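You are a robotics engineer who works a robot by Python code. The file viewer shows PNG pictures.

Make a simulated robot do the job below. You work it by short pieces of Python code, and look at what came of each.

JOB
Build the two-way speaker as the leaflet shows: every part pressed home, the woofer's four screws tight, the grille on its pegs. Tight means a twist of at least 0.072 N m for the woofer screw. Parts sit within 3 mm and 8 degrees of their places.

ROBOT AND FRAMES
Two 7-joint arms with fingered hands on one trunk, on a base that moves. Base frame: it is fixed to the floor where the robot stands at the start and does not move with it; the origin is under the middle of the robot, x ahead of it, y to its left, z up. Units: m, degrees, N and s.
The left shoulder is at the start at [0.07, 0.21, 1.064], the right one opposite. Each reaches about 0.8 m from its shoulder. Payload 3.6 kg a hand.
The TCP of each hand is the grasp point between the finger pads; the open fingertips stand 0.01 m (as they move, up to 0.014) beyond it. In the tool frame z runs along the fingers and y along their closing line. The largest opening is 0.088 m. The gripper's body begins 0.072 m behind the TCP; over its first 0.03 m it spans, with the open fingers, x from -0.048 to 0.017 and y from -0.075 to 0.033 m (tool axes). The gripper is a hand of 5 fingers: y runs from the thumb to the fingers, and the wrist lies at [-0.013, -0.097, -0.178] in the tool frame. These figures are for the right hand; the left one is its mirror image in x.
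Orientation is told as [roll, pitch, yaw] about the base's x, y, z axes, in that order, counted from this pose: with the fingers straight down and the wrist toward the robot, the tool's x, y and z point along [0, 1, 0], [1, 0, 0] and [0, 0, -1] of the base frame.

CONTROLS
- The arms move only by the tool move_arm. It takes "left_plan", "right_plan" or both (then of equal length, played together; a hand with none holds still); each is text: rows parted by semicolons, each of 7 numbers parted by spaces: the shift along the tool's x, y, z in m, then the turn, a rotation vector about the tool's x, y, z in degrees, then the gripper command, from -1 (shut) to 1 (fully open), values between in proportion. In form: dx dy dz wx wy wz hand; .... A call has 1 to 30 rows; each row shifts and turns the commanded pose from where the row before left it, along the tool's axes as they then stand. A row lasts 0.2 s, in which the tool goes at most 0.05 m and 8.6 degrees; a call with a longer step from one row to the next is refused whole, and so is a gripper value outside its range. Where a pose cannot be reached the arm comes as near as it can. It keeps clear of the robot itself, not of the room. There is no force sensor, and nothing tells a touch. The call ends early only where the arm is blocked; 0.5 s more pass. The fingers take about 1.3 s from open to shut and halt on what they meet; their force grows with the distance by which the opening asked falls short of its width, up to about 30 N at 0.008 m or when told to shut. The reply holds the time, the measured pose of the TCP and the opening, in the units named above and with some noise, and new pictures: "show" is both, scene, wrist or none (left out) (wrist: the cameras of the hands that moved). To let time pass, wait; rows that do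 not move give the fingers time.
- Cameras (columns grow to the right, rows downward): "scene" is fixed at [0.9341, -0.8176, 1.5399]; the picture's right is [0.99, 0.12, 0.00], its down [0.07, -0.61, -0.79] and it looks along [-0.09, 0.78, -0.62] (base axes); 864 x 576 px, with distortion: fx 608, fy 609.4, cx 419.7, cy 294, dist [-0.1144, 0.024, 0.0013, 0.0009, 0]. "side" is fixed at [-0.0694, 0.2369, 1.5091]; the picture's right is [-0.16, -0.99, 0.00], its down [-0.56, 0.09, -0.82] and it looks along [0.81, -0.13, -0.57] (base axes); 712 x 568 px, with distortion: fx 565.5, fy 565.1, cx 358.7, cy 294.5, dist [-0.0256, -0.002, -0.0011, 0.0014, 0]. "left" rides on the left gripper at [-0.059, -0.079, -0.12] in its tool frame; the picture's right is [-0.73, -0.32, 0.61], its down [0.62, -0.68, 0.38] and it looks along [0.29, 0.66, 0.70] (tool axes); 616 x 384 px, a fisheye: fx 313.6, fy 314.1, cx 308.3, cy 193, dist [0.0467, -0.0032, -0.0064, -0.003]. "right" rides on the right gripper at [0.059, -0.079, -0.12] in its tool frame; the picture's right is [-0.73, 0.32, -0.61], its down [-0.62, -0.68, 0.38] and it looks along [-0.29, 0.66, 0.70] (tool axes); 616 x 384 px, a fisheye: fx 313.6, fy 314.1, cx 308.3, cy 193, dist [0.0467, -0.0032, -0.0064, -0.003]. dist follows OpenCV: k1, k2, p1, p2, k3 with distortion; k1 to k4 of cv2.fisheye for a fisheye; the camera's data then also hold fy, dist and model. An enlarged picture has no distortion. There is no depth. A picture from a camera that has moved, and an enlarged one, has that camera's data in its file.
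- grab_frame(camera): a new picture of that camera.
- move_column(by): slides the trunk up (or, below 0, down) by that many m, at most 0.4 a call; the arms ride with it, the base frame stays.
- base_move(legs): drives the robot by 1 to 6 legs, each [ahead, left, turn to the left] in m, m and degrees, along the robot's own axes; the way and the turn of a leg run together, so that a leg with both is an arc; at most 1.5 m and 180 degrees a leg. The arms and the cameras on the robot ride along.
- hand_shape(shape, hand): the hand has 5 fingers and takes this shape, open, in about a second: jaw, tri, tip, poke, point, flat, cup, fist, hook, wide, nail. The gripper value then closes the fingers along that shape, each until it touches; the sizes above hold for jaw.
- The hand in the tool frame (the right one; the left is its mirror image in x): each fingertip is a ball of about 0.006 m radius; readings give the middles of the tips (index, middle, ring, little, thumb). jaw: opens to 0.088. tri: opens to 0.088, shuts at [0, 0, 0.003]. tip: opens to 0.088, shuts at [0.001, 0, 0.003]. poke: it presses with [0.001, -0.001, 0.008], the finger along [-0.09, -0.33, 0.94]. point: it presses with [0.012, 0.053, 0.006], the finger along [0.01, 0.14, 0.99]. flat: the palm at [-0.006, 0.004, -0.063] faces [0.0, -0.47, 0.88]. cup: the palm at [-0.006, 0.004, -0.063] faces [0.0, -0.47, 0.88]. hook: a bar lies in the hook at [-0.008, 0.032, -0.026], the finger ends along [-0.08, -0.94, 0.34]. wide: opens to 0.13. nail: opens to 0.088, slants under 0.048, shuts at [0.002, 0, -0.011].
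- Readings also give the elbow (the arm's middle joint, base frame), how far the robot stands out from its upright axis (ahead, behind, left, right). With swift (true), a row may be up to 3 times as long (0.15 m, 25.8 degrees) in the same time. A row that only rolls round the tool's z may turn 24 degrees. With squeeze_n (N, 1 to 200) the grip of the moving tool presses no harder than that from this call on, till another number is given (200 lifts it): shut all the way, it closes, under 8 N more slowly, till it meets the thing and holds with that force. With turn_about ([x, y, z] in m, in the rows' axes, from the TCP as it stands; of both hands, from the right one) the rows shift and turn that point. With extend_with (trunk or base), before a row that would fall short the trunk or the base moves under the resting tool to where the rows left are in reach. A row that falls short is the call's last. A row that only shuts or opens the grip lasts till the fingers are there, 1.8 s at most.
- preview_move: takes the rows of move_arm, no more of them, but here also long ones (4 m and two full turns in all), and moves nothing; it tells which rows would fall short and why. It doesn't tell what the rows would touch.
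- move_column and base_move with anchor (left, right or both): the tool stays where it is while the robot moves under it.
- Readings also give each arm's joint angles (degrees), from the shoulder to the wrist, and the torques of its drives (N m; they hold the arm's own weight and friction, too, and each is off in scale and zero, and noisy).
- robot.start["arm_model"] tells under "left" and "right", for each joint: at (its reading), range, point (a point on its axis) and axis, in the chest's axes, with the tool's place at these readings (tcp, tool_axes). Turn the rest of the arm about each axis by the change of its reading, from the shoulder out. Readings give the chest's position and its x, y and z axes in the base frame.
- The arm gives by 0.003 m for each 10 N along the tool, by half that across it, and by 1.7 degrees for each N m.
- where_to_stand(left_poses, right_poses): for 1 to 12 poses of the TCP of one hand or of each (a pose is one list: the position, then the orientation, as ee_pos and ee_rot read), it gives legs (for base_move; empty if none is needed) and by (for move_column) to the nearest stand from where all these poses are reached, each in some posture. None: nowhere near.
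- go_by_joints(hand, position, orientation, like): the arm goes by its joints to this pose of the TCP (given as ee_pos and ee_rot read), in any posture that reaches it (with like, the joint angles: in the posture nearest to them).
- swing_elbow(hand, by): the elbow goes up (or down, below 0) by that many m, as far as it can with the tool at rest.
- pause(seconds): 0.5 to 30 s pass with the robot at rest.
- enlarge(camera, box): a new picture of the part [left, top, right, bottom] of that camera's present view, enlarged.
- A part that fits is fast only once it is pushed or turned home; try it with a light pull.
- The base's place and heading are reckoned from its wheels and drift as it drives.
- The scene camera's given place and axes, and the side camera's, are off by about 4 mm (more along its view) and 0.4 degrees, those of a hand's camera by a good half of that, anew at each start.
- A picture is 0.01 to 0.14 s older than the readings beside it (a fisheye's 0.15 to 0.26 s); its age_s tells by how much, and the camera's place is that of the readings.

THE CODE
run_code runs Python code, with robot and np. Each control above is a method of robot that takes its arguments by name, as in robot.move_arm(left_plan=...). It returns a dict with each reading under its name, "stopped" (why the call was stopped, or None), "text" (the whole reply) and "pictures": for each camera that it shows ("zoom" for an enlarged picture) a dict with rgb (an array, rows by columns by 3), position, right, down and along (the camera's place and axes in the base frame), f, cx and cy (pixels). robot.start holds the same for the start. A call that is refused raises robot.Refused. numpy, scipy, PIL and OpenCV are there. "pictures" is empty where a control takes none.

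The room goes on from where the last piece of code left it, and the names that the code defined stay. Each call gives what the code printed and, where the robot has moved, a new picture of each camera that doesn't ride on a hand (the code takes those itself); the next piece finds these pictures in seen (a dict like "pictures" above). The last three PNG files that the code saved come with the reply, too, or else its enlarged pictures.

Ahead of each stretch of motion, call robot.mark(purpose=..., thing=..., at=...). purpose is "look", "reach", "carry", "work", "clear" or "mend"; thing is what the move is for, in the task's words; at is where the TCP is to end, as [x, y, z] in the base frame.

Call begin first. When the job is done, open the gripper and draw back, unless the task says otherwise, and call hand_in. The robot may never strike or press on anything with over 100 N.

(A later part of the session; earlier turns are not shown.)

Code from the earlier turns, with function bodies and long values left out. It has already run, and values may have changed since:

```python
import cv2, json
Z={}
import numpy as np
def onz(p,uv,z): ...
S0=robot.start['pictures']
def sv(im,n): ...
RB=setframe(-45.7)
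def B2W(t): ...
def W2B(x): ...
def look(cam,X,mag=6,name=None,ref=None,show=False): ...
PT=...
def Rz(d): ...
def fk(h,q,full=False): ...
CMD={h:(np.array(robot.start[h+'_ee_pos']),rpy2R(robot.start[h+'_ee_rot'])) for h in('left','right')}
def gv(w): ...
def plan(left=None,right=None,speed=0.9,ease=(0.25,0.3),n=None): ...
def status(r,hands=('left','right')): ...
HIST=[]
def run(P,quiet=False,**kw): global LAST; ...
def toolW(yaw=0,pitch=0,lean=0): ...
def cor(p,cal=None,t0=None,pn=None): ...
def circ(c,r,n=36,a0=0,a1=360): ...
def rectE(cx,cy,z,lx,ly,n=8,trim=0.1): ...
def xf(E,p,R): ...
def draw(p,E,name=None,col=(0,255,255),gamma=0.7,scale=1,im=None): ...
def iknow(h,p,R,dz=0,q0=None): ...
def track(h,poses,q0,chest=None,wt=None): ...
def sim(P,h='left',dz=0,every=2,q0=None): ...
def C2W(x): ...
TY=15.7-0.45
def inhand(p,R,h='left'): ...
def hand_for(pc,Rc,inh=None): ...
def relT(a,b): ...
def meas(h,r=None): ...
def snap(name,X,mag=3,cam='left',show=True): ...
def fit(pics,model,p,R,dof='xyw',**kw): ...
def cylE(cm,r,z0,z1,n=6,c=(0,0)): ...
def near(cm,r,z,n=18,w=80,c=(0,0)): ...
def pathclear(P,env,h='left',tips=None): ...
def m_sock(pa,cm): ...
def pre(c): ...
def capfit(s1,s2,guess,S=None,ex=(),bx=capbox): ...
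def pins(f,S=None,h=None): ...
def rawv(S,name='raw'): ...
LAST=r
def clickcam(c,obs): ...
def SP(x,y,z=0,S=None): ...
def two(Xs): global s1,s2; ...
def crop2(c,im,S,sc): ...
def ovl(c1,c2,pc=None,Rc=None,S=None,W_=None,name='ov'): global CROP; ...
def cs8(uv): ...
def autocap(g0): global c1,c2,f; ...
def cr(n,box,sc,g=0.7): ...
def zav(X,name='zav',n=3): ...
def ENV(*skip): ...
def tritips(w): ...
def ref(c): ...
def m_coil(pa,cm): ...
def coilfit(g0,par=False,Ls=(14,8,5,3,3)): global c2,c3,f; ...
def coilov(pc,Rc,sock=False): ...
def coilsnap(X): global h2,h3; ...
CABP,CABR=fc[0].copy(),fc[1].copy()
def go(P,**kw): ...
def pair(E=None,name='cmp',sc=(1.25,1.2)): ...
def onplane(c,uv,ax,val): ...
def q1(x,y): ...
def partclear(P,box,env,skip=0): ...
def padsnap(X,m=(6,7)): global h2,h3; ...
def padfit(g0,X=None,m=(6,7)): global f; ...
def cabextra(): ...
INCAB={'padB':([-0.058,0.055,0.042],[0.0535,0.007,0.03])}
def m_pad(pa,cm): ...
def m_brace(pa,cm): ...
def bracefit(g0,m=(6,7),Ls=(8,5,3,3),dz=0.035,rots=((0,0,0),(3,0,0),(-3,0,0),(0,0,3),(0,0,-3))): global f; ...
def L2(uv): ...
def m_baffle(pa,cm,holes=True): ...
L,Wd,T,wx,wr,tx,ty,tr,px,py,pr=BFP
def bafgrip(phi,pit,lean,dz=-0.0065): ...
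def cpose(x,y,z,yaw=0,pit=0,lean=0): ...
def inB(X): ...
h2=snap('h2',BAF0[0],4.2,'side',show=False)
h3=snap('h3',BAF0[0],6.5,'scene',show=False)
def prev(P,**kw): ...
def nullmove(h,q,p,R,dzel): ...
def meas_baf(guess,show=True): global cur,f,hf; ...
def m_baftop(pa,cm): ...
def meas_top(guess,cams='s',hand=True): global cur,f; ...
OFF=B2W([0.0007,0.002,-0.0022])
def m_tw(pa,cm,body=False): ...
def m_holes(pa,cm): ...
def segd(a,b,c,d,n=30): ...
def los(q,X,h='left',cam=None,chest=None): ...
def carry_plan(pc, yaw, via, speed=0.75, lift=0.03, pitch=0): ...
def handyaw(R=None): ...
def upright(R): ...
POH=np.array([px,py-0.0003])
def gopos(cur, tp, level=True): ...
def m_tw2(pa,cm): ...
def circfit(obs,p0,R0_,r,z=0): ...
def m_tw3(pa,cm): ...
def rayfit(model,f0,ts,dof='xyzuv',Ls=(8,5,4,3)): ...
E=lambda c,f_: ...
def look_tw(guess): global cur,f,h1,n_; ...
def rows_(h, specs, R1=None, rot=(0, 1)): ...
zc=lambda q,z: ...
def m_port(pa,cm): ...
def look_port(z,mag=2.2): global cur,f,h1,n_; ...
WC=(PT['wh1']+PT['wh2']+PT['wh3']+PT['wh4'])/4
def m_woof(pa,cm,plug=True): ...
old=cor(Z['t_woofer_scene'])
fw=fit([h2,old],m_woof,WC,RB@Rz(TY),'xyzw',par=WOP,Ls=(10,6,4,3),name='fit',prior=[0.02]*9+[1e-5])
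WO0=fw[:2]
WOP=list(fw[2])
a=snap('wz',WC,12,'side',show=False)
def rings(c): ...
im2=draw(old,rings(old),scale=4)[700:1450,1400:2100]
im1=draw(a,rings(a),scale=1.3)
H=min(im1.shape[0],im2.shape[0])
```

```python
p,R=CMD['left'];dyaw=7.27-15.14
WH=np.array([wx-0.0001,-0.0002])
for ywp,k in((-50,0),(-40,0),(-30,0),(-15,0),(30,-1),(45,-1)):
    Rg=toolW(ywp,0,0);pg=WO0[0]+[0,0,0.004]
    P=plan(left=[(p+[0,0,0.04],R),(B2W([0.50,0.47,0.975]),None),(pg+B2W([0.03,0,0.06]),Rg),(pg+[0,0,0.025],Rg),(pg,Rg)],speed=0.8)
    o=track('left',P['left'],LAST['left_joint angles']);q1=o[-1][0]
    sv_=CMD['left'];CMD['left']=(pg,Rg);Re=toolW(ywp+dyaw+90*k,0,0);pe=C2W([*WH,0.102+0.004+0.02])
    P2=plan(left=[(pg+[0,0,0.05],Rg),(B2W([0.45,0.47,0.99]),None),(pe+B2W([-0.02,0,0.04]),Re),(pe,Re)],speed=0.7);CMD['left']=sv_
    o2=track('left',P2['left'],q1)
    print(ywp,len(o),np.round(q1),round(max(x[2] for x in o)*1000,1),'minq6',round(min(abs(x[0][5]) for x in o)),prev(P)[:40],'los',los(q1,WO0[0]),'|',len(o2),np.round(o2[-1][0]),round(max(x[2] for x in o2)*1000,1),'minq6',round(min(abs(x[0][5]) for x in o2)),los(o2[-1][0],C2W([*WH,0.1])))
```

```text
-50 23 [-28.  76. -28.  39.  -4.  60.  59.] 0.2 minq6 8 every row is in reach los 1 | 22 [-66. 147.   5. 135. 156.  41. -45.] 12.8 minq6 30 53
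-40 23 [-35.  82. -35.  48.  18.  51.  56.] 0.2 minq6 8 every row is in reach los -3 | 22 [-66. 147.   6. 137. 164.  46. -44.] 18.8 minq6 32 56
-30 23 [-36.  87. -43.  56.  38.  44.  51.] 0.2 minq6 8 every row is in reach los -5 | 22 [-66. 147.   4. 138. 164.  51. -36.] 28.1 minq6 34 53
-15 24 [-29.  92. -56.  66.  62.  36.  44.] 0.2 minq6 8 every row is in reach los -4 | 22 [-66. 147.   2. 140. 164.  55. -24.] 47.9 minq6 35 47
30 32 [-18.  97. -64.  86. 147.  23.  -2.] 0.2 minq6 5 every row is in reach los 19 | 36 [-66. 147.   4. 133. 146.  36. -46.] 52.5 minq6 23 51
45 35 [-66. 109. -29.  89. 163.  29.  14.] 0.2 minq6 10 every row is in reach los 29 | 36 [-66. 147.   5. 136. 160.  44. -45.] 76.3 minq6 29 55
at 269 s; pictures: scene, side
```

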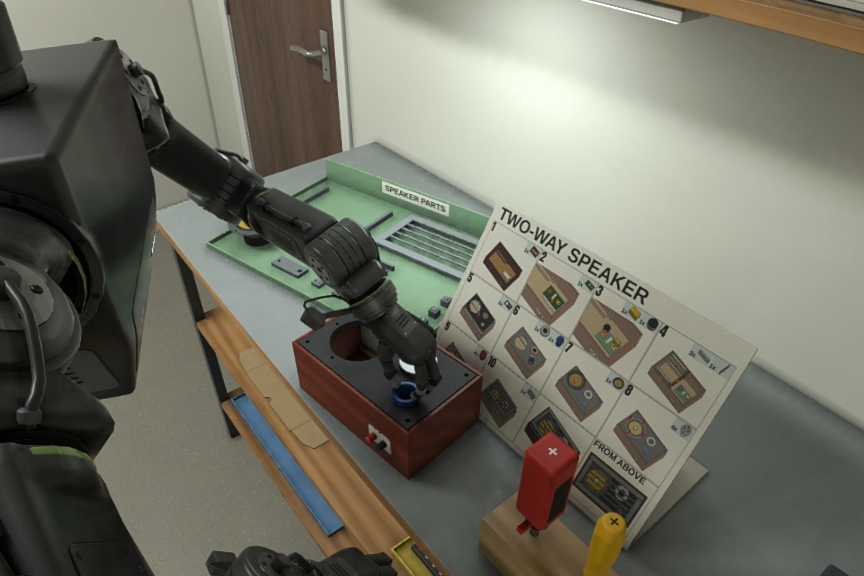

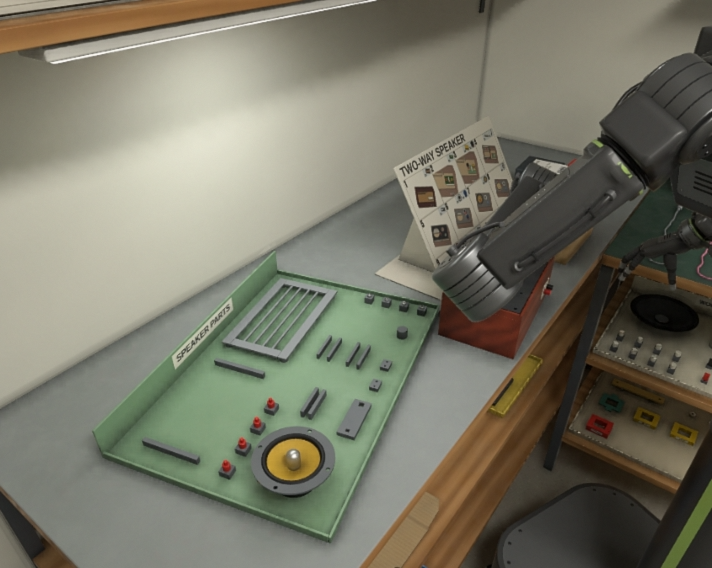

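```python
def info(o): 
    Q=np.array([x[0] for x in o]);return f"n{len(o)} {np.round(o[-1][0]).astype(int).tolist()} err{max(x[2] for x in o)*1000:.1f} q6[{Q[:,5].min():.0f},{Q[:,5].max():.0f}] dq{np.abs(np.diff(Q,axis=0)).max():.0f} q4max{Q[:,3].max():.0f}"
for ywp,k,ymid in((10,0,-5),(20,0,0),(20,-1,0),(35,-1,0),(50,-1,10),(35,-1,15),(60,-1,15)):
    Rg=toolW(ywp,0,0);pg=WO0[0]+[0,0,0.004]
    P=plan(left=[(p+[0,0,0.03],R),(B2W([0.58,0.50,0.96]),toolW(ymid)),(pg+B2W([0.04,0,0.06]),Rg),(pg+[0,0,0.025],Rg),(pg,Rg)],speed=0.85)
    o=track('left',P['left'],LAST['left_joint angles']);q1=o[-1][0]
    sv_=CMD['left'];CMD['left']=(pg,Rg);Re=toolW(ywp+dyaw+90*k,0,0);pe=C2W([*WH,0.102+0.004+0.02])
    P2=plan(left=[(pg+[0,0,0.05],Rg),(B2W([0.45,0.50,0.985]),toolW(ywp+(dyaw+90*k)*0.4)),(pe+B2W([-0.02,0,0.04]),Re),(pe,Re)],speed=0.7);CMD['left']=sv_
    o2=track('left',P2['left'],q1)
    print(ywp,k,ymid,info(o),prev(P)[:30],'los',los(q1,WO0[0]),'\n     |',info(o2),np.round(W2B(o2[-1][1]),2),los(o2[-1][0],C2W([*WH,0.1])))
```

```text
10 0 -5 n26 [87, 106, -147, 81, -67, -5, 172] err14.3 q6[-81,1] dq32 q4max137 left hand would fall short: ro los 13 
     | n22 [95, 34, -147, 137, 25, -81, 149] err67.5 q6[-81,1] dq70 q4max144 [0.47 0.51 1.32] 59
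20 0 0 n27 [82, 103, -145, 83, -34, -11, 151] err0.2 q6[-81,-10] dq20 q4max137 every row is in reach los 13 
     | n22 [97, 28, -147, 135, 36, -81, 159] err22.0 q6[-81,-10] dq75 q4max144 [0.5  0.51 1.33] 65
20 -1 0 n27 [82, 103, -145, 83, -34, -11, 151] err0.2 q6[-81,-10] dq20 q4max137 every row is in reach los 13 
     | n28 [6, 67, -41, 130, 52, -44, -3] err0.2 q6[-44,-9] dq14 q4max137 [0.28 0.35 1.19] -22
35 -1 0 n27 [28, 97, -102, 87, -15, -22, 157] err0.2 q6[-81,-22] dq17 q4max137 every row is in reach los 22 
     | n28 [13, 70, -54, 134, 31, -44, 29] err0.2 q6[-48,-20] dq10 q4max141 [0.28 0.36 1.2 ] -6
50 -1 10 n29 [90, 103, -147, 89, 19, -32, 121] err0.2 q6[-81,-32] dq29 q4max136 every row is in reach los 31 
     | n28 [72, 69, -122, 137, 6, -49, 78] err0.1 q6[-65,-33] dq7 q4max144 [0.31 0.43 1.27] 44
35 -1 15 n30 [88, 105, -147, 87, 7, -21, 119] err0.2 q6[-81,-21] dq32 q4max136 every row is in reach los 23 
     | n28 [60, 73, -105, 134, 20, -37, 50] err0.2 q6[-49,-21] dq9 q4max141 [0.29 0.41 1.26] 45
60 -1 15 n30 [90, 101, -147, 89, 26, -39, 125] err16.4 q6[-81,-39] dq31 q4max136 every row is in reach los 37 
     | n28 [88, 59, -141, 138, 1, -59, 102] err5.9 q6[-74,-40] dq7 q4max144 [0.35 0.46 1.29] 45
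at 269 s; pictures: scene, side
```

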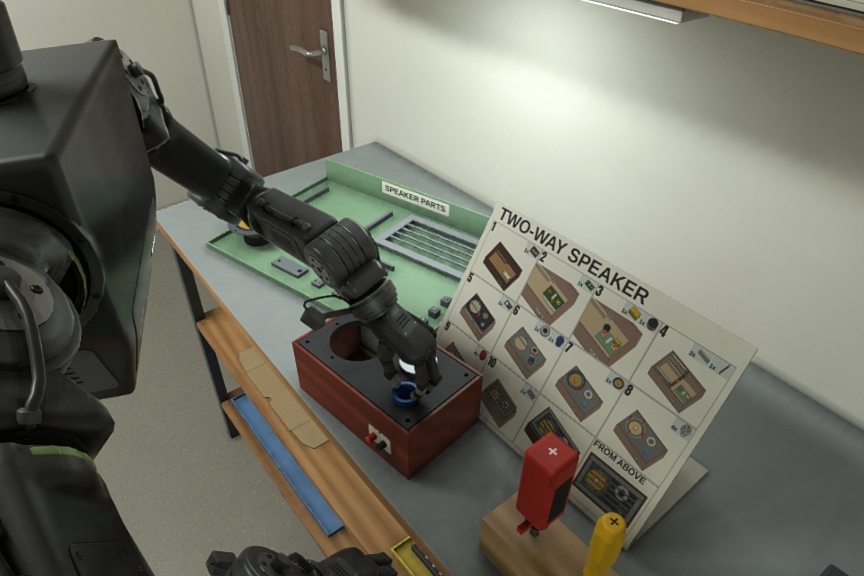

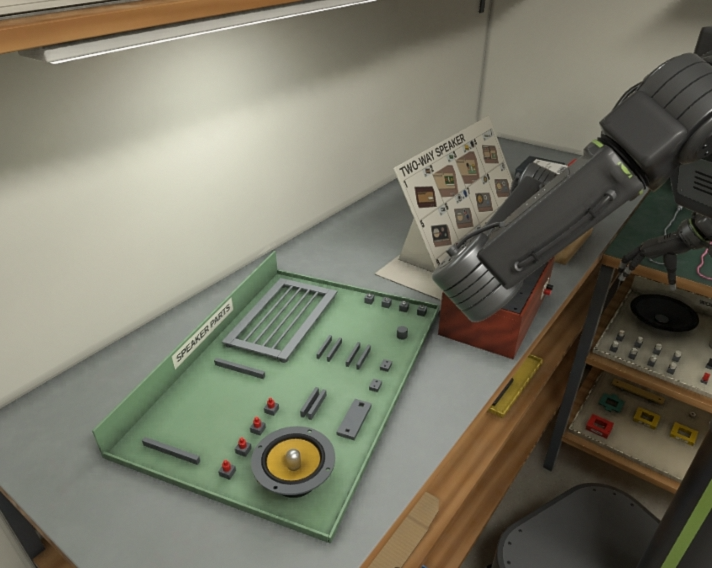

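```python
pl=p+[0,0,0.03]
ql,_,pts=iknow('left',pl,R);print(np.round(ql),W2B(pts[3]))
for s in(-0.03,-0.05,-0.07):
    qs=nullmove('left',ql,pl,R,s);el=fk('left',qs,True)[2][3]@np.array(LAST['chest axes'])+LAST['chest position'];print('swing',s,np.round(qs),np.round(W2B(el),2))
    for ywp,k,ymid in((-20,0,-40),(0,0,-30),(20,-1,-25),(35,-1,-20),(50,-1,-15)):
        Rg=toolW(ywp,0,0);pg=WO0[0]+[0,0,0.004]
        sv_=CMD['left'];CMD['left']=(pl,R)
        P=plan(left=[(B2W([0.55,0.50,0.96]),toolW(ymid)),(pg+B2W([0.04,0,0.06]),Rg),(pg+[0,0,0.025],Rg),(pg,Rg)],speed=0.85)
        o=track('left',P['left'],qs);q1=o[-1][0]
        CMD['left']=(pg,Rg);Re=toolW(ywp+dyaw+90*k,0,0);pe=C2W([*WH,0.102+0.004+0.02])
        P2=plan(left=[(pg+[0,0,0.05],Rg),(B2W([0.45,0.50,0.985]),toolW(ywp+(dyaw+90*k)*0.5)),(pe+B2W([-0.02,0,0.04]),Re),(pe,Re)],speed=0.7);CMD['left']=sv_
        o2=track('left',P2['left'],q1)
        print('  ',ywp,k,info(o),'los',los(q1,WO0[0]),'|',info(o2),np.round(W2B(o2[-1][1]),2),los(o2[-1][0],C2W([*WH,0.1])))
```

```text
[ 24.  41. -56. 127.  29. -67.  23.] [0.3932 0.3824 1.1019]
swing -0.03 [ 14.  35. -45. 127.  28. -72.  13.] [0.4  0.35 1.07]
   -20 0 n21 [-44, 49, 40, 63, 105, -48, -68] err0.2 q6[-72,-34] dq20 q4max134 los -5 | n22 [-19, 33, -17, 139, 5, -75, 32] err9.5 q6[-80,-42] dq9 q4max144 [0.35 0.21 1.06] 45
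   0 0 n21 [-52, 48, 39, 74, 92, -32, -34] err0.2 q6[-72,-32] dq15 q4max135 los 2 | n22 [94, 37, -147, 139, 16, -81, 143] err13.2 q6[-81,-32] dq84 q4max144 [0.45 0.5  1.31] 66
   20 -1 n21 [-60, 51, 35, 83, 56, -24, 24] err0.2 q6[-72,-24] dq13 q4max136 los 13 | n26 [-66, 147, 3, 130, -44, -30, 136] err3.2 q6[-45,-18] dq42 q4max135 [0.46 0.5  1.4 ] 51
   35 -1 n22 [-54, 47, 36, 87, 35, -35, 50] err0.2 q6[-72,-35] dq10 q4max136 los 22 | n26 [-66, 147, 4, 134, -29, -39, 134] err10.0 q6[-51,-31] dq33 q4max140 [0.46 0.5  1.4 ] 52
   50 -1 n24 [-47, 43, 36, 89, 24, -49, 63] err0.2 q6[-72,-49] dq8 q4max137 los 31 | n26 [-10, 56, -28, 137, 21, -60, 31] err0.2 q6[-65,-50] dq10 q4max143 [0.29 0.29 1.14] -33
swing -0.05 [  8.  29. -38. 127.  26. -76.   6.] [0.42 0.32 1.05]
   -20 0 n21 [-44, 49, 40, 63, 105, -48, -68] err0.2 q6[-75,-37] dq10 q4max134 los -5 | n22 [-19, 33, -17, 139, 5, -75, 32] err9.5 q6[-80,-42] dq9 q4max144 [0.35 0.21 1.06] 45
   0 0 n21 [-51, 47, 40, 74, 91, -32, -34] err0.2 q6[-76,-32] dq11 q4max135 los 2 | n22 [94, 37, -147, 139, 16, -81, 143] err13.2 q6[-81,-32] dq84 q4max144 [0.45 0.5  1.31] 66
   20 -1 n21 [-50, 43, 41, 83, 55, -33, 11] err0.2 q6[-76,-33] dq9 q4max136 los 13 | n26 [-66, 147, 3, 130, -44, -30, 136] err3.2 q6[-48,-18] dq42 q4max135 [0.46 0.5  1.4 ] 51
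   35 -1 n22 [-43, 37, 43, 87, 35, -44, 32] err0.2 q6[-76,-44] dq8 q4max136 los 22 | n26 [-12, 54, -21, 134, 38, -56, 7] err0.2 q6[-59,-44] dq11 q4max140 [0.29 0.29 1.13] -27
   50 -1 n24 [-36, 33, 44, 89, 21, -55, 47] err0.1 q6[-76,-55] dq7 q4max137 los 31 | n26 [-17, 45, -18, 137, 23, -64, 19] err0.1 q6[-71,-55] dq8 q4max143 [0.3  0.25 1.1 ] 4
swing -0.07 [  2.  21. -30. 127.  24. -80.  -4.] [0.44 0.28 1.03]
   -20 0 n21 [-36, 43, 48, 63, 91, -56, -67] err0.2 q6[-80,-54] dq10 q4max134 los -5 | n22 [-21, 29, -15, 139, 5, -75, 27] err9.5 q6[-81,-55] dq9 q4max144 [0.36 0.2  1.06] 47
   0 0 n21 [-39, 38, 49, 74, 76, -45, -37] err0.2 q6[-80,-45] dq9 q4max135 los 2 | n22 [94, 37, -147, 139, 16, -81, 143] err13.2 q6[-81,-46] dq84 q4max144 [0.45 0.5  1.31] 66
   20 -1 n21 [-37, 33, 50, 83, 50, -45, -3] err0.2 q6[-80,-45] dq8 q4max136 los 13 | n26 [-13, 48, -13, 130, 53, -62, -20] err0.1 q6[-64,-45] dq8 q4max135 [0.3  0.27 1.11] -23
   35 -1 n22 [-32, 28, 51, 87, 32, -51, 17] err0.2 q6[-80,-51] dq7 q4max136 los 22 | n26 [-18, 40, -10, 134, 39, -65, -7] err0.1 q6[-69,-51] dq7 q4max140 [0.32 0.24 1.09] 3
   50 -1 n24 [-26, 25, 51, 89, 17, -58, 33] err0.1 q6[-80,-58] dq7 q4max137 los 31 | n26 [-21, 32, -9, 137, 24, -70, 5] err0.1 q6[-78,-59] dq6 q4max143 [0.34 0.2  1.07] 31
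at 269 s; pictures: none, as the robot has not moved
```

```python
for ywp in(-20,-28):
  for via,ymid in(((0.55,0.52,0.955),-40),((0.50,0.56,0.95),-40),((0.45,0.57,0.94),-35),((0.60,0.52,0.955),-30),((0.45,0.57,0.94),-55)):
    Rg=toolW(ywp,0,0);pg=WO0[0]+[0,0,0.004]
    P=plan(left=[(p+[0,0,0.03],R),(B2W(via),toolW(ymid)),(pg+B2W([0.05,0.02,0.05]),Rg),(pg+[0,0,0.025],Rg),(pg,Rg)],speed=0.85)
    o=track('left',P['left'],LAST['left_joint angles']);q1=o[-1][0]
    sv_=CMD['left'];CMD['left']=(pg,Rg);Re=toolW(ywp+dyaw,0,0);pe=C2W([*WH,0.102+0.004+0.02])
    P2=plan(left=[(pg+[0,0,0.05],Rg),(B2W([0.45,0.56,0.98]),toolW(ywp+dyaw*0.5)),(pe+B2W([-0.02,0.01,0.04]),Re),(pe,Re)],speed=0.7);CMD['left']=sv_
    o2=track('left',P2['left'],q1)
    print(ywp,via,ymid,info(o),'los',los(q1,WO0[0]),'|',info(o2),np.round(W2B(o2[-1][1]),2),los(o2[-1][0],C2W([*WH,0.1])))
```

```text
-20 (0.55, 0.52, 0.955) -40 n22 [128, 125, -147, 63, -58, 40, 107] err0.1 q6[-66,40] dq27 q4max131 los -5 | n23 [124, 147, -147, 144, -118, 48, 172] err147.1 q6[20,72] dq29 q4max144 [0.29 0.13 1.13] 17
-20 (0.5, 0.56, 0.95) -40 n22 [65, 91, -147, 63, 51, 38, 48] err0.2 q6[-66,38] dq16 q4max129 los -5 | n23 [11, 62, -57, 139, 6, -72, 70] err0.2 q6[-73,36] dq11 q4max144 [0.3  0.35 1.16] -31
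-20 (0.45, 0.57, 0.94) -35 n22 [65, 91, -147, 63, 51, 38, 48] err0.2 q6[-66,38] dq19 q4max129 los -5 | n23 [11, 62, -57, 139, 6, -72, 70] err0.2 q6[-73,36] dq11 q4max144 [0.3  0.35 1.16] -31
-20 (0.6, 0.52, 0.955) -30 n23 [128, 125, -147, 63, -58, 40, 107] err0.2 q6[-67,40] dq31 q4max132 los -5 | n23 [124, 147, -147, 144, -118, 48, 172] err147.1 q6[20,72] dq29 q4max144 [0.29 0.13 1.13] 17
-20 (0.45, 0.57, 0.94) -55 n22 [128, 125, -147, 63, 122, -40, -73] err0.2 q6[-66,-11] dq25 q4max128 los -5 | n23 [82, 58, -135, 139, 4, -69, 107] err0.2 q6[-69,-18] dq18 q4max144 [0.36 0.47 1.28] 47
-28 (0.55, 0.52, 0.955) -40 n22 [61, 88, -147, 58, 50, 46, 47] err0.1 q6[-66,46] dq24 q4max131 los -6 | n23 [-66, 147, 8, 139, -6, -51, 139] err26.6 q6[-58,44] dq26 q4max143 [0.46 0.5  1.4 ] 61
-28 (0.5, 0.56, 0.95) -40 n22 [22, 89, -105, 58, 46, 44, 48] err0.2 q6[-66,44] dq13 q4max129 los -6 | n23 [11, 64, -55, 138, 9, -64, 62] err0.2 q6[-65,44] dq8 q4max143 [0.29 0.35 1.17] -26
-28 (0.45, 0.57, 0.94) -35 n22 [28, 89, -112, 58, 46, 44, 48] err0.2 q6[-66,44] dq15 q4max129 los -6 | n23 [5, 62, -49, 138, 10, -65, 59] err0.2 q6[-66,44] dq9 q4max143 [0.29 0.34 1.16] -40
-28 (0.6, 0.52, 0.955) -30 n23 [61, 88, -147, 58, 50, 46, 47] err0.2 q6[-67,46] dq41 q4max132 los -6 | n23 [-66, 147, 8, 139, -6, -51, 139] err26.6 q6[-58,44] dq26 q4max143 [0.46 0.5  1.4 ] 61
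-28 (0.45, 0.57, 0.94) -55 n22 [98, 110, -147, 71, 164, -29, -97] err27.0 q6[-66,-13] dq25 q4max128 los 15 | n23 [-66, 147, 4, 139, 164, 51, -34] err30.5 q6[-37,58] dq29 q4max143 [0.46 0.5  1.4 ] 52
at 269 s; pictures: none, as the robot has not moved
```

```python
pg=WO0[0]+[0,0,0.004]
robot.mark(purpose='reach',thing='woofer',at=[float(x) for x in pg])
r=go(plan(left=[(p+B2W([-0.01,0.005,0.036]),R,gv(0.036))],n=4))
r=robot.swing_elbow(hand='left',by=-0.06);LAST=r;HIST.append(r);status(r,['left'])
p,R=CMD['left'];ywp=-20
Rg=toolW(ywp,0,0);pg=WO0[0]+[0,0,0.0042]+Rg@[0,0.0003,0]-B2W([-0.0005,0.001,-0.0022])
P=plan(left=[(B2W([0.55,0.51,0.96]),toolW(-40)),(pg+B2W([0.05,0.005,0.06]),Rg,gv(0.036)),(pg+[0,0,0.028],Rg),(pg,Rg)],speed=0.8)
o=sim(P,every=3);print(info(o),prev(P))
print(pathclear(P,ENV('tw','port','woofer'),tips=tritips))
```

```text
left B [0.7679 0.4372 0.9648] err mm [ 1.6  2.2 -1.9] rot err [0.23 0.08 0.26] w 0.0356 q [23.6, 43.0, -55.4, 128.5, 29.9, -66.9, 22.7] elbow [0.38 0.39 1.11]
t 270.1 chest z 1.3213 stopped None
left B [0.7677 0.4372 0.9649] err mm [ 1.4  2.2 -1.9] rot err [0.22 0.08 0.27] w 0.0356 q [7.8, 30.6, -36.1, 128.6, 27.5, -76.0, 5.7] elbow [0.41 0.32 1.06]
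t 271.3 chest z 1.3202 stopped None
0 [  7.  31. -35. 129.  28. -76.   6.] elbow [0.406 0.318 1.055] wrist [0.668 0.411 1.145] err 0.0
3 [ -1.  40. -24. 132.  30. -71.  11.] elbow [0.35  0.3   1.078] wrist [0.606 0.425 1.143] err 0.1
6 [-21.  52.  -3. 132.  37. -59.  16.] elbow [0.277 0.263 1.134] wrist [0.51  0.44  1.139] err 0.0
9 [-46.  54.  24. 126.  49. -47.   9.] elbow [0.24  0.211 1.182] wrist [0.407 0.446 1.135] err 0.2
12 [-60.  49.  41. 116.  66. -40.  -8.] elbow [0.231 0.166 1.209] wrist [0.303 0.439 1.131] err 0.2
15 [-62.  47.  49.  98.  89. -41. -34.] elbow [0.232 0.152 1.214] wrist [0.195 0.427 1.122] err 0.2
18 [-52.  48.  48.  73. 102. -49. -60.] elbow [0.238 0.177 1.189] wrist [0.103 0.419 1.094] err 0.2
21 [-44.  48.  42.  64. 103. -49. -67.] elbow [0.248 0.193 1.168] wrist [0.099 0.418 1.056] err 0.0
n22 [-44, 48, 42, 64, 103, -49, -67] err0.2 q6[-76,-39] dq9 q4max133 every row is in reach
((20.8, 'index', 'tweeter'), 3)
at 271 s; pictures: scene, side
```

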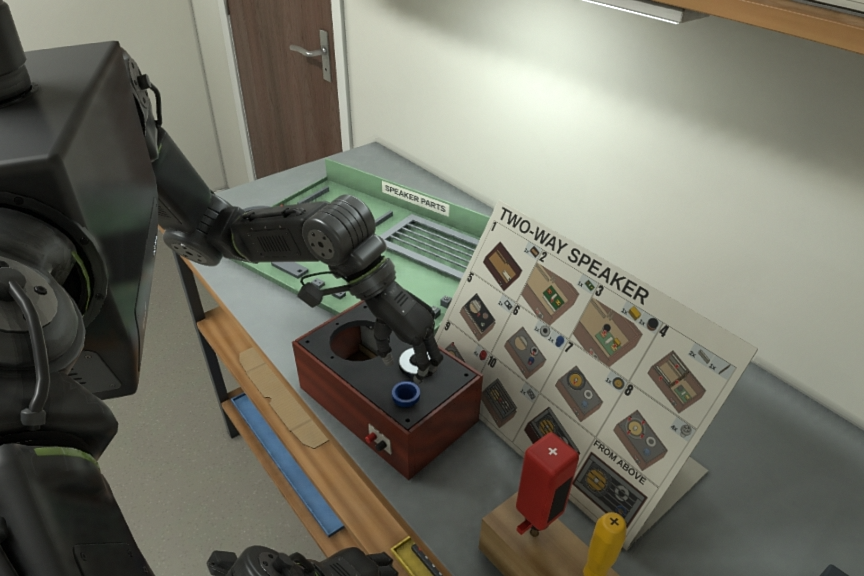

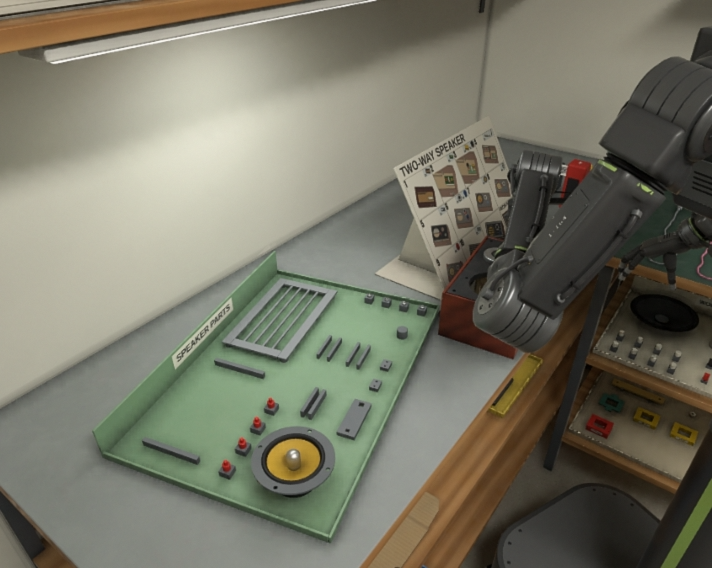

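```python
P=plan(left=[(B2W([0.55,0.51,0.96]),toolW(-40)),(pg+B2W([0.05,0.005,0.06]),Rg,gv(0.036)),(pg+[0,0,0.028],Rg),(pg+[0,0,0.001],Rg)],speed=0.8)
r=go(P)
padsnap(WO0[0],(7,10))
h1=snap('h1',WO0[0],2.2,'left',show=False)
pair(None,'cmp');sv(draw(h1,xf(m_woof([],(h1['position']-WO0[0])@WO0[1]),*WO0),scale=1.5),'hc.png')
print(LAST['left_fingertips'],W2B(meas('left')[0]-WO0[0]),(meas('left')[0]-WO0[0])@meas('left')[1])
```

```text
left B [0.1425 0.5047 0.8774] err mm [-1.4 -0.3 -1.4] rot err [ 0.15 -0.04  0.21] w 0.0356 q [-37.4, 42.9, 48.7, 64.4, 91.9, -55.6, -66.3] elbow [0.27 0.19 1.14]
t 276.3 chest z 1.3209 stopped None
[[-0.0067, 0.024, 0.0037], [0.0075, 0.0238, 0.0032], [0.0212, -0.0056, -0.0462], [0.0315, -0.0077, -0.0527], [0.0, -0.0248, 0.0033]] [-0.0008 -0.001   0.006 ] [ 0.0004 -0.0012 -0.006 ]
at 276 s; pictures: scene, side, cmp.png, hc.png
```

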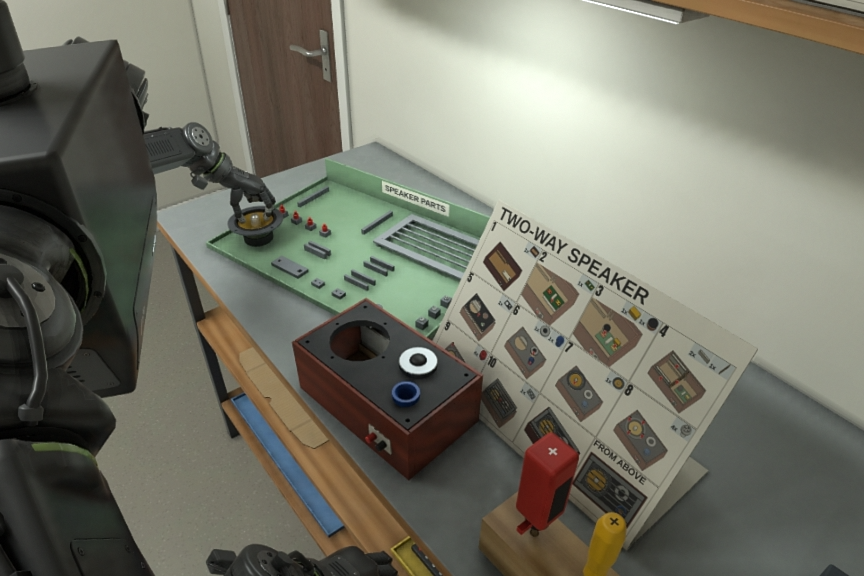

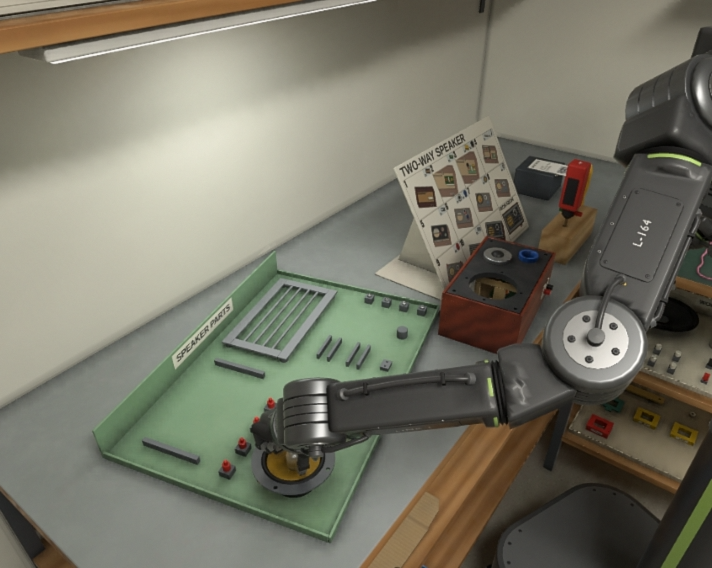

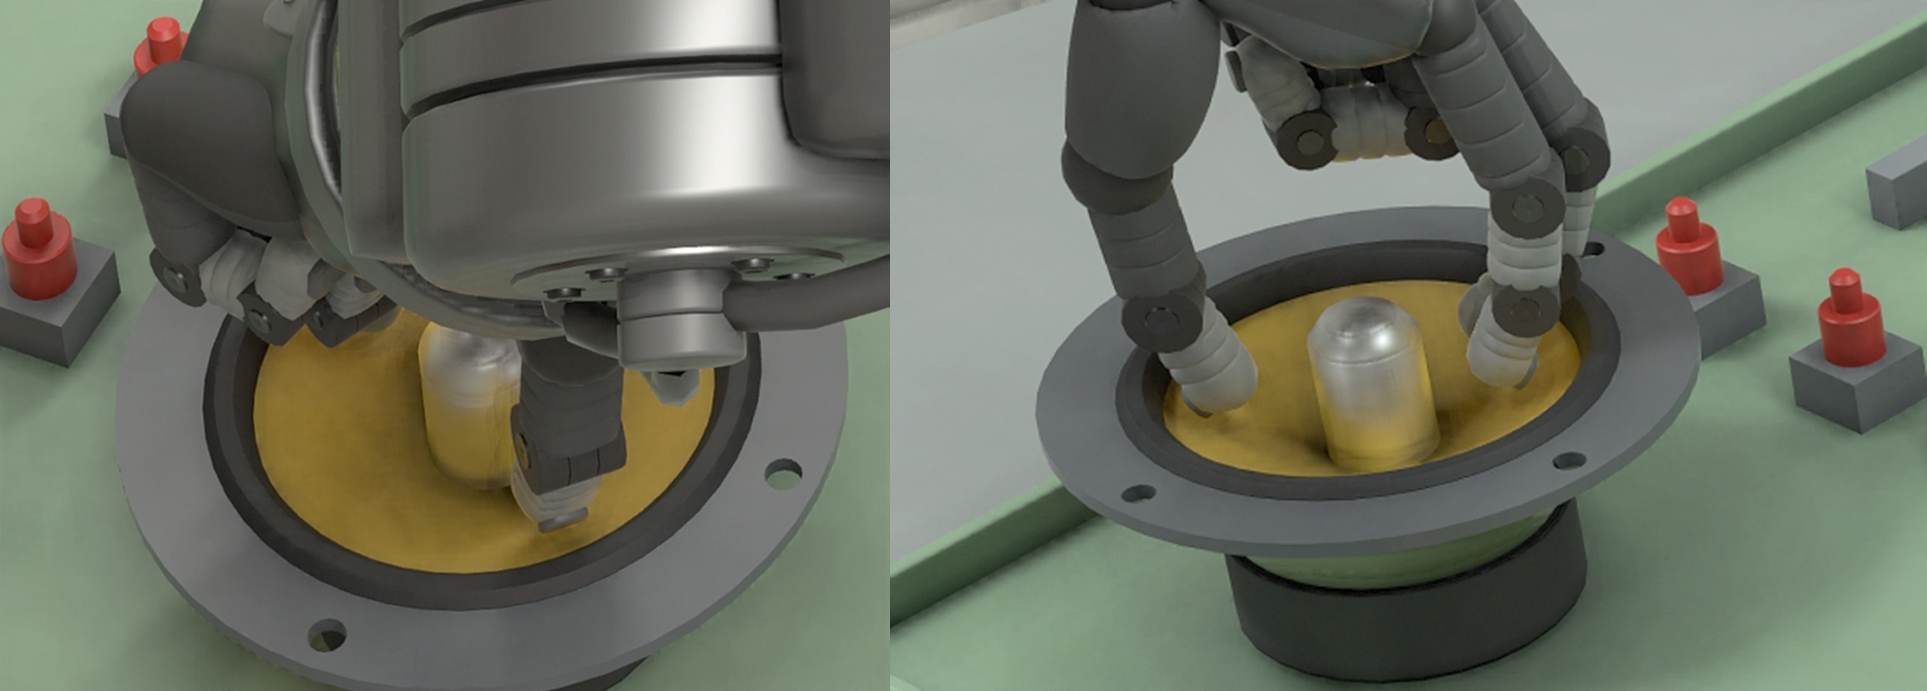

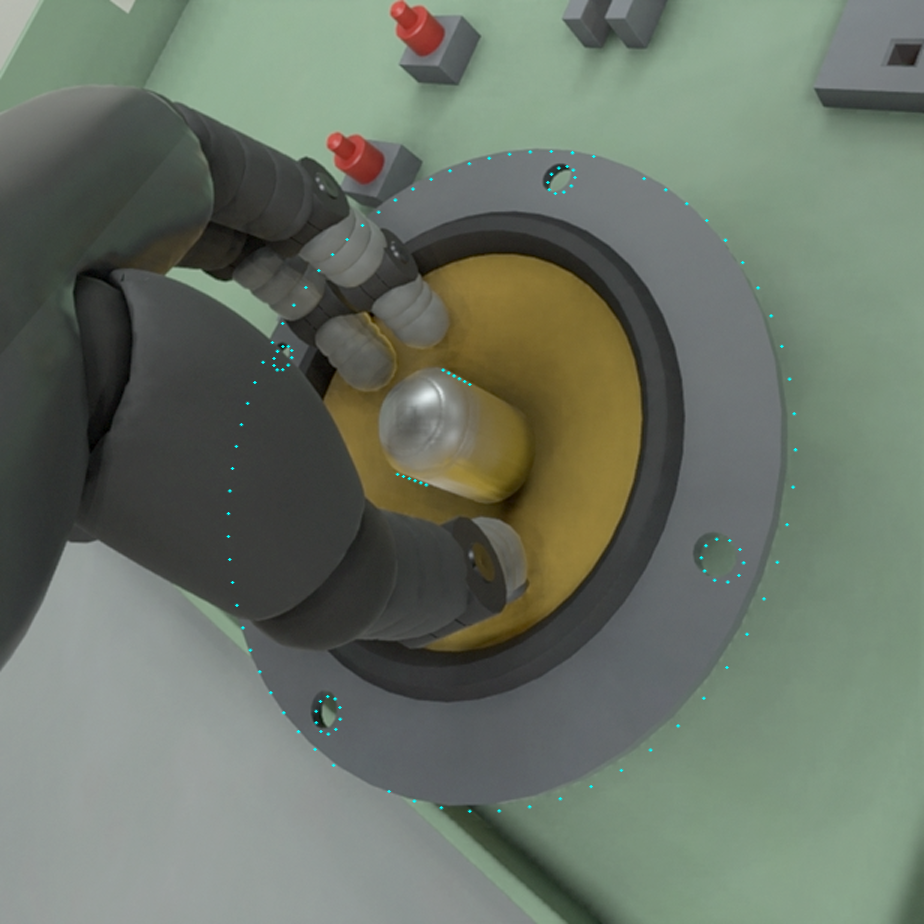

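```python
p,R=CMD['left'];p2=p+R@[-0.0003,0.0012,0]+[0,0,-0.004]
r=run({'left':[((p+p2)/2,R,gv(0.030)),(p2,R,gv(0.025)),(p2,R,-1.0),(p2,R,-1.0)]},squeeze_n=12)
print(LAST['left_fingertips'])
padsnap(WO0[0],(6,9))
f=fit([h2,h3],m_woof,*WO0,'xyzuvw',Ls=(8,5,4,3),name='fit')
INH=inhand(*f[:2]);print(INH[0])
padsnap(C2W([-0.02,0,0.1]),(6,4))
fb=fit([h2,h3],lambda pa,cm:np.vstack([rectE(0,0,0,0.237,0.137,14,0.05),circ((wx,0,0),wr,40)]+[circ((x,y,0),r_,10) for x,y,r_ in [(wx+a*0.053,b*0.053,pa[0]) for a,b in((1,0),(0,1),(-1,0),(0,-1))]+[(a*0.108,b*0.058,pa[1]) for a in(-1,1) for b in(-1,1)]]),C2W([0,0,0.099]),CABR,'xyzw',par=[0.0025,0.0032],Ls=(4,3,3),name='fit2')
print(relT(fb[:2],(CABP,CABR))[0])
```

```text
left B [0.1432 0.506  0.8728] err mm [-1.4 -0.  -2. ] rot err [ 0.1  -0.05  0.24] w 0.0125 q [-36.8, 42.7, 48.1, 64.0, 91.6, -55.3, -66.5] elbow [0.27 0.19 1.14]
t 279.6 chest z 1.3203 stopped None
[[-0.0071, 0.0115, 0.0035], [0.0082, 0.0107, 0.0029], [0.0208, -0.005, -0.0549], [0.0313, -0.0061, -0.0595], [-0.0007, -0.0135, 0.0021]]
B [0.1435 0.5057 0.8713] rot [ 0.03  0.07 14.99] par [] n [56, 93] med|r| 0.35 in 0.98 sd [0.05 0.06 0.05 1.12 1.33 1.68]
[-0.0004 -0.0003  0.0015]
B [0.6979 0.4523 0.9195] rot [0.   0.   7.25] par [0.0024 0.003 ] n [176, 167] med|r| 0.35 in 0.94 sd [0.05 0.05 0.05 0.56 0.06 0.07]
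[-0.     -0.0002  0.0993]
at 280 s; pictures: scene, side, fit.png, fit2.png
```

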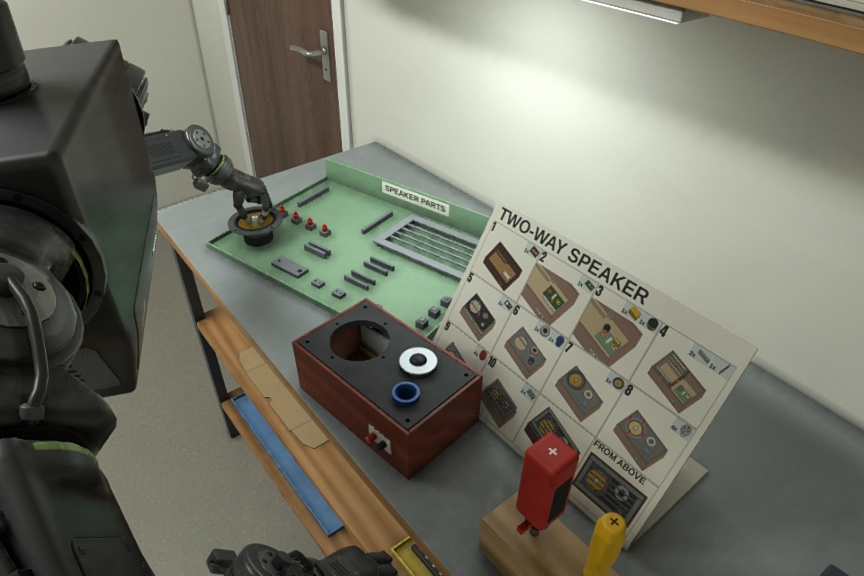

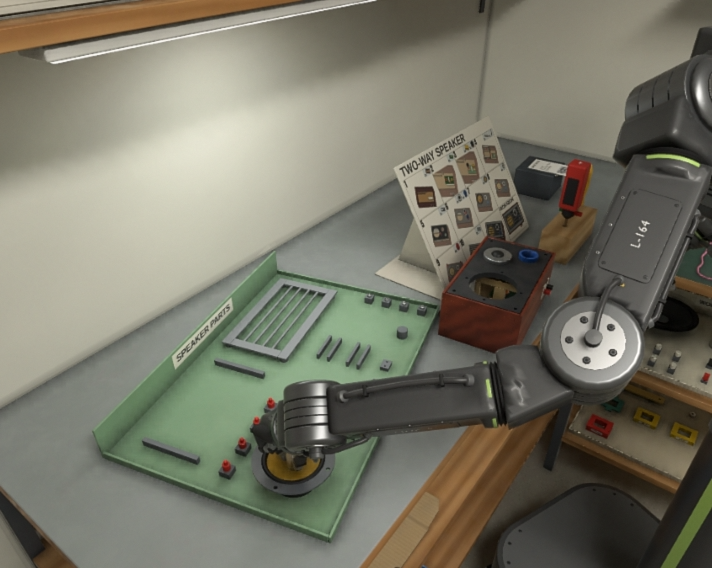

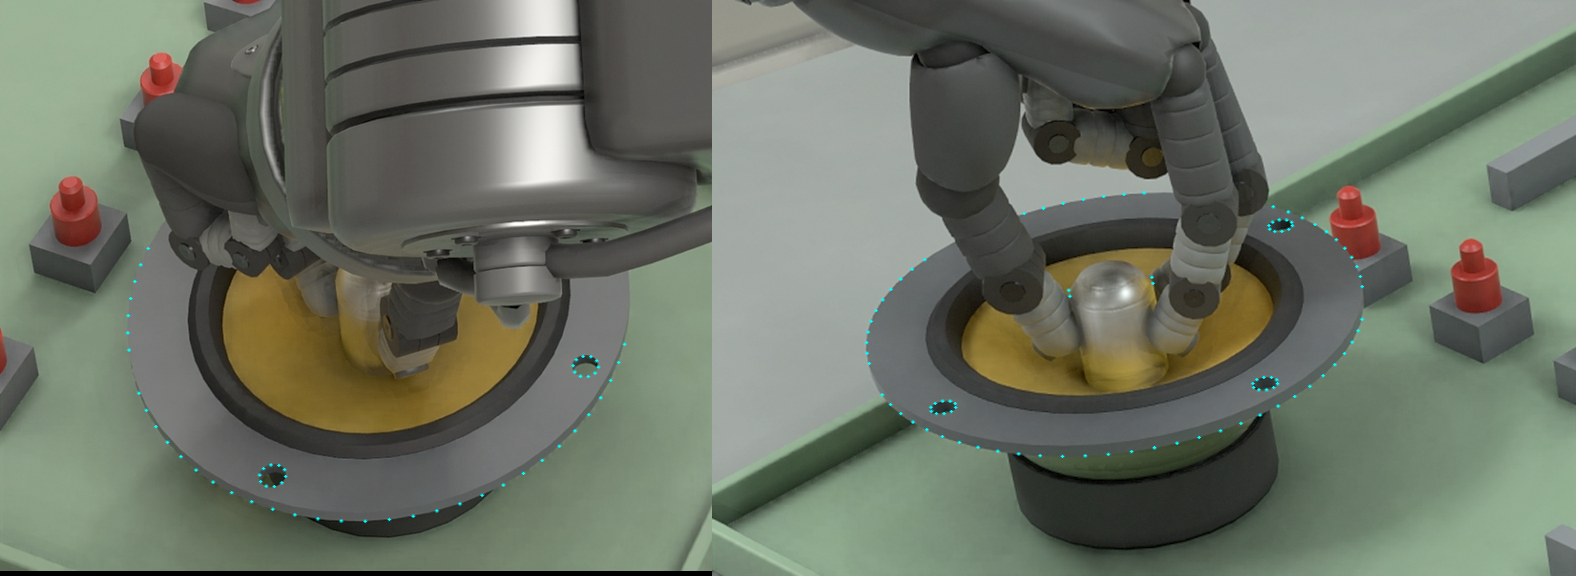

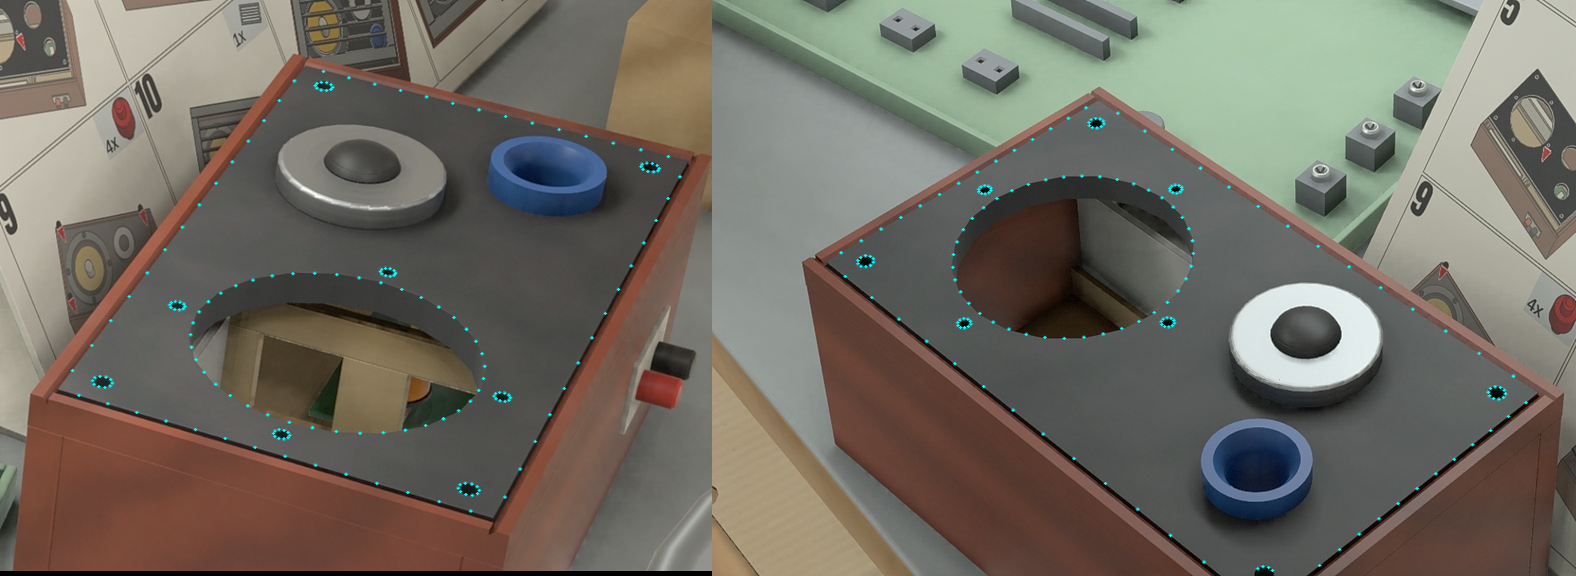

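```python
BAFP,BAFR=fb[0].copy(),fb[1].copy()
def F2W(x): return BAFP+BAFR@np.array(x,float)
def W2F(X): return (np.array(X)-BAFP)@BAFR
p,R=CMD['left']
pe,Re=hand_for(F2W([wx,0,0.003+0.02]),BAFR);pe=pe-OFF
P=plan(left=[(p+[0,0,0.04],R),(B2W([0.25,0.53,0.955]),None),(B2W([0.45,0.555,0.985]),toolW(-26)),(pe+B2W([-0.035,0.018,0.045]),Re),(pe+[0,0,0.02],Re),(pe,Re)],speed=0.62)
o=sim(P,every=4);print(info(o),prev(P),los(o[-1][0],F2W([wx,0,0.02])))
env=ENV('tw','port','woofer','trayfloor','baffle')
print(partclear(P,([0,0,-0.002],[0.059,0.059,0.002]),env),partclear(P,([0,0,-0.024],[0.031,0.031,0.024]),env))
for pp,RR,_ in P['left'][-12:]: print(np.round(W2F(pp+RR@INH[0])*1000),end=' ')
```

```text
0 [-38.  43.  49.  66.  91. -56. -65.] elbow [0.262 0.191 1.142] wrist [0.099 0.419 1.057] err 0.0
4 [-47.  42.  54.  84.  87. -56. -49.] elbow [0.251 0.164 1.164] wrist [0.134 0.428 1.117] err 0.1
8 [-48.  43.  47. 107.  70. -53. -20.] elbow [0.251 0.162 1.165] wrist [0.25  0.454 1.143] err 0.1
12 [-39.  48.  33. 120.  55. -57.   2.] elbow [0.254 0.207 1.154] wrist [0.364 0.478 1.16 ] err 0.1
16 [-30.  45.  15. 137.  35. -68.  21.] elbow [0.277 0.219 1.122] wrist [0.473 0.432 1.167] err 0.2
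20 [-17.  37. -12. 144.  13. -81.  33.] elbow [0.329 0.235 1.075] wrist [0.568 0.372 1.163] err 5.5
24 [-19.  34. -18. 140.   4. -75.  34.] elbow [0.34  0.216 1.066] wrist [0.586 0.364 1.124] err 0.0
n25 [-19, 34, -18, 140, 4, -75, 34] err5.5 q6[-81,-53] dq8 q4max144 left hand would fall short: row 20 (row 20: joint 4 at its end (1 is at the shoulder); short by 0.015 m and 0.0 degrees; another posture of the arm reaches the last pose; with extend_with the robot looks for a place from which the rows are in reach) 32
[(17.8, 'tweeter', 24), (18.4, 'tweeter', 24)] [(15.6, 'padF', 24), (16.1, 'padF', 24)]
[-235.  134.   64.] [-209.  119.   66.] [-184.  100.   67.] [-160.   80.   68.] [-137.   60.   69.] [-114.   41.   70.] [-92.  23.  70.] [-72.   9.  65.] [-59.  -0.  53.] [-56.  -2.  38.] [-56.  -2.  28.] [-56.  -2.  25.]
at 280 s; pictures: scene, side
```

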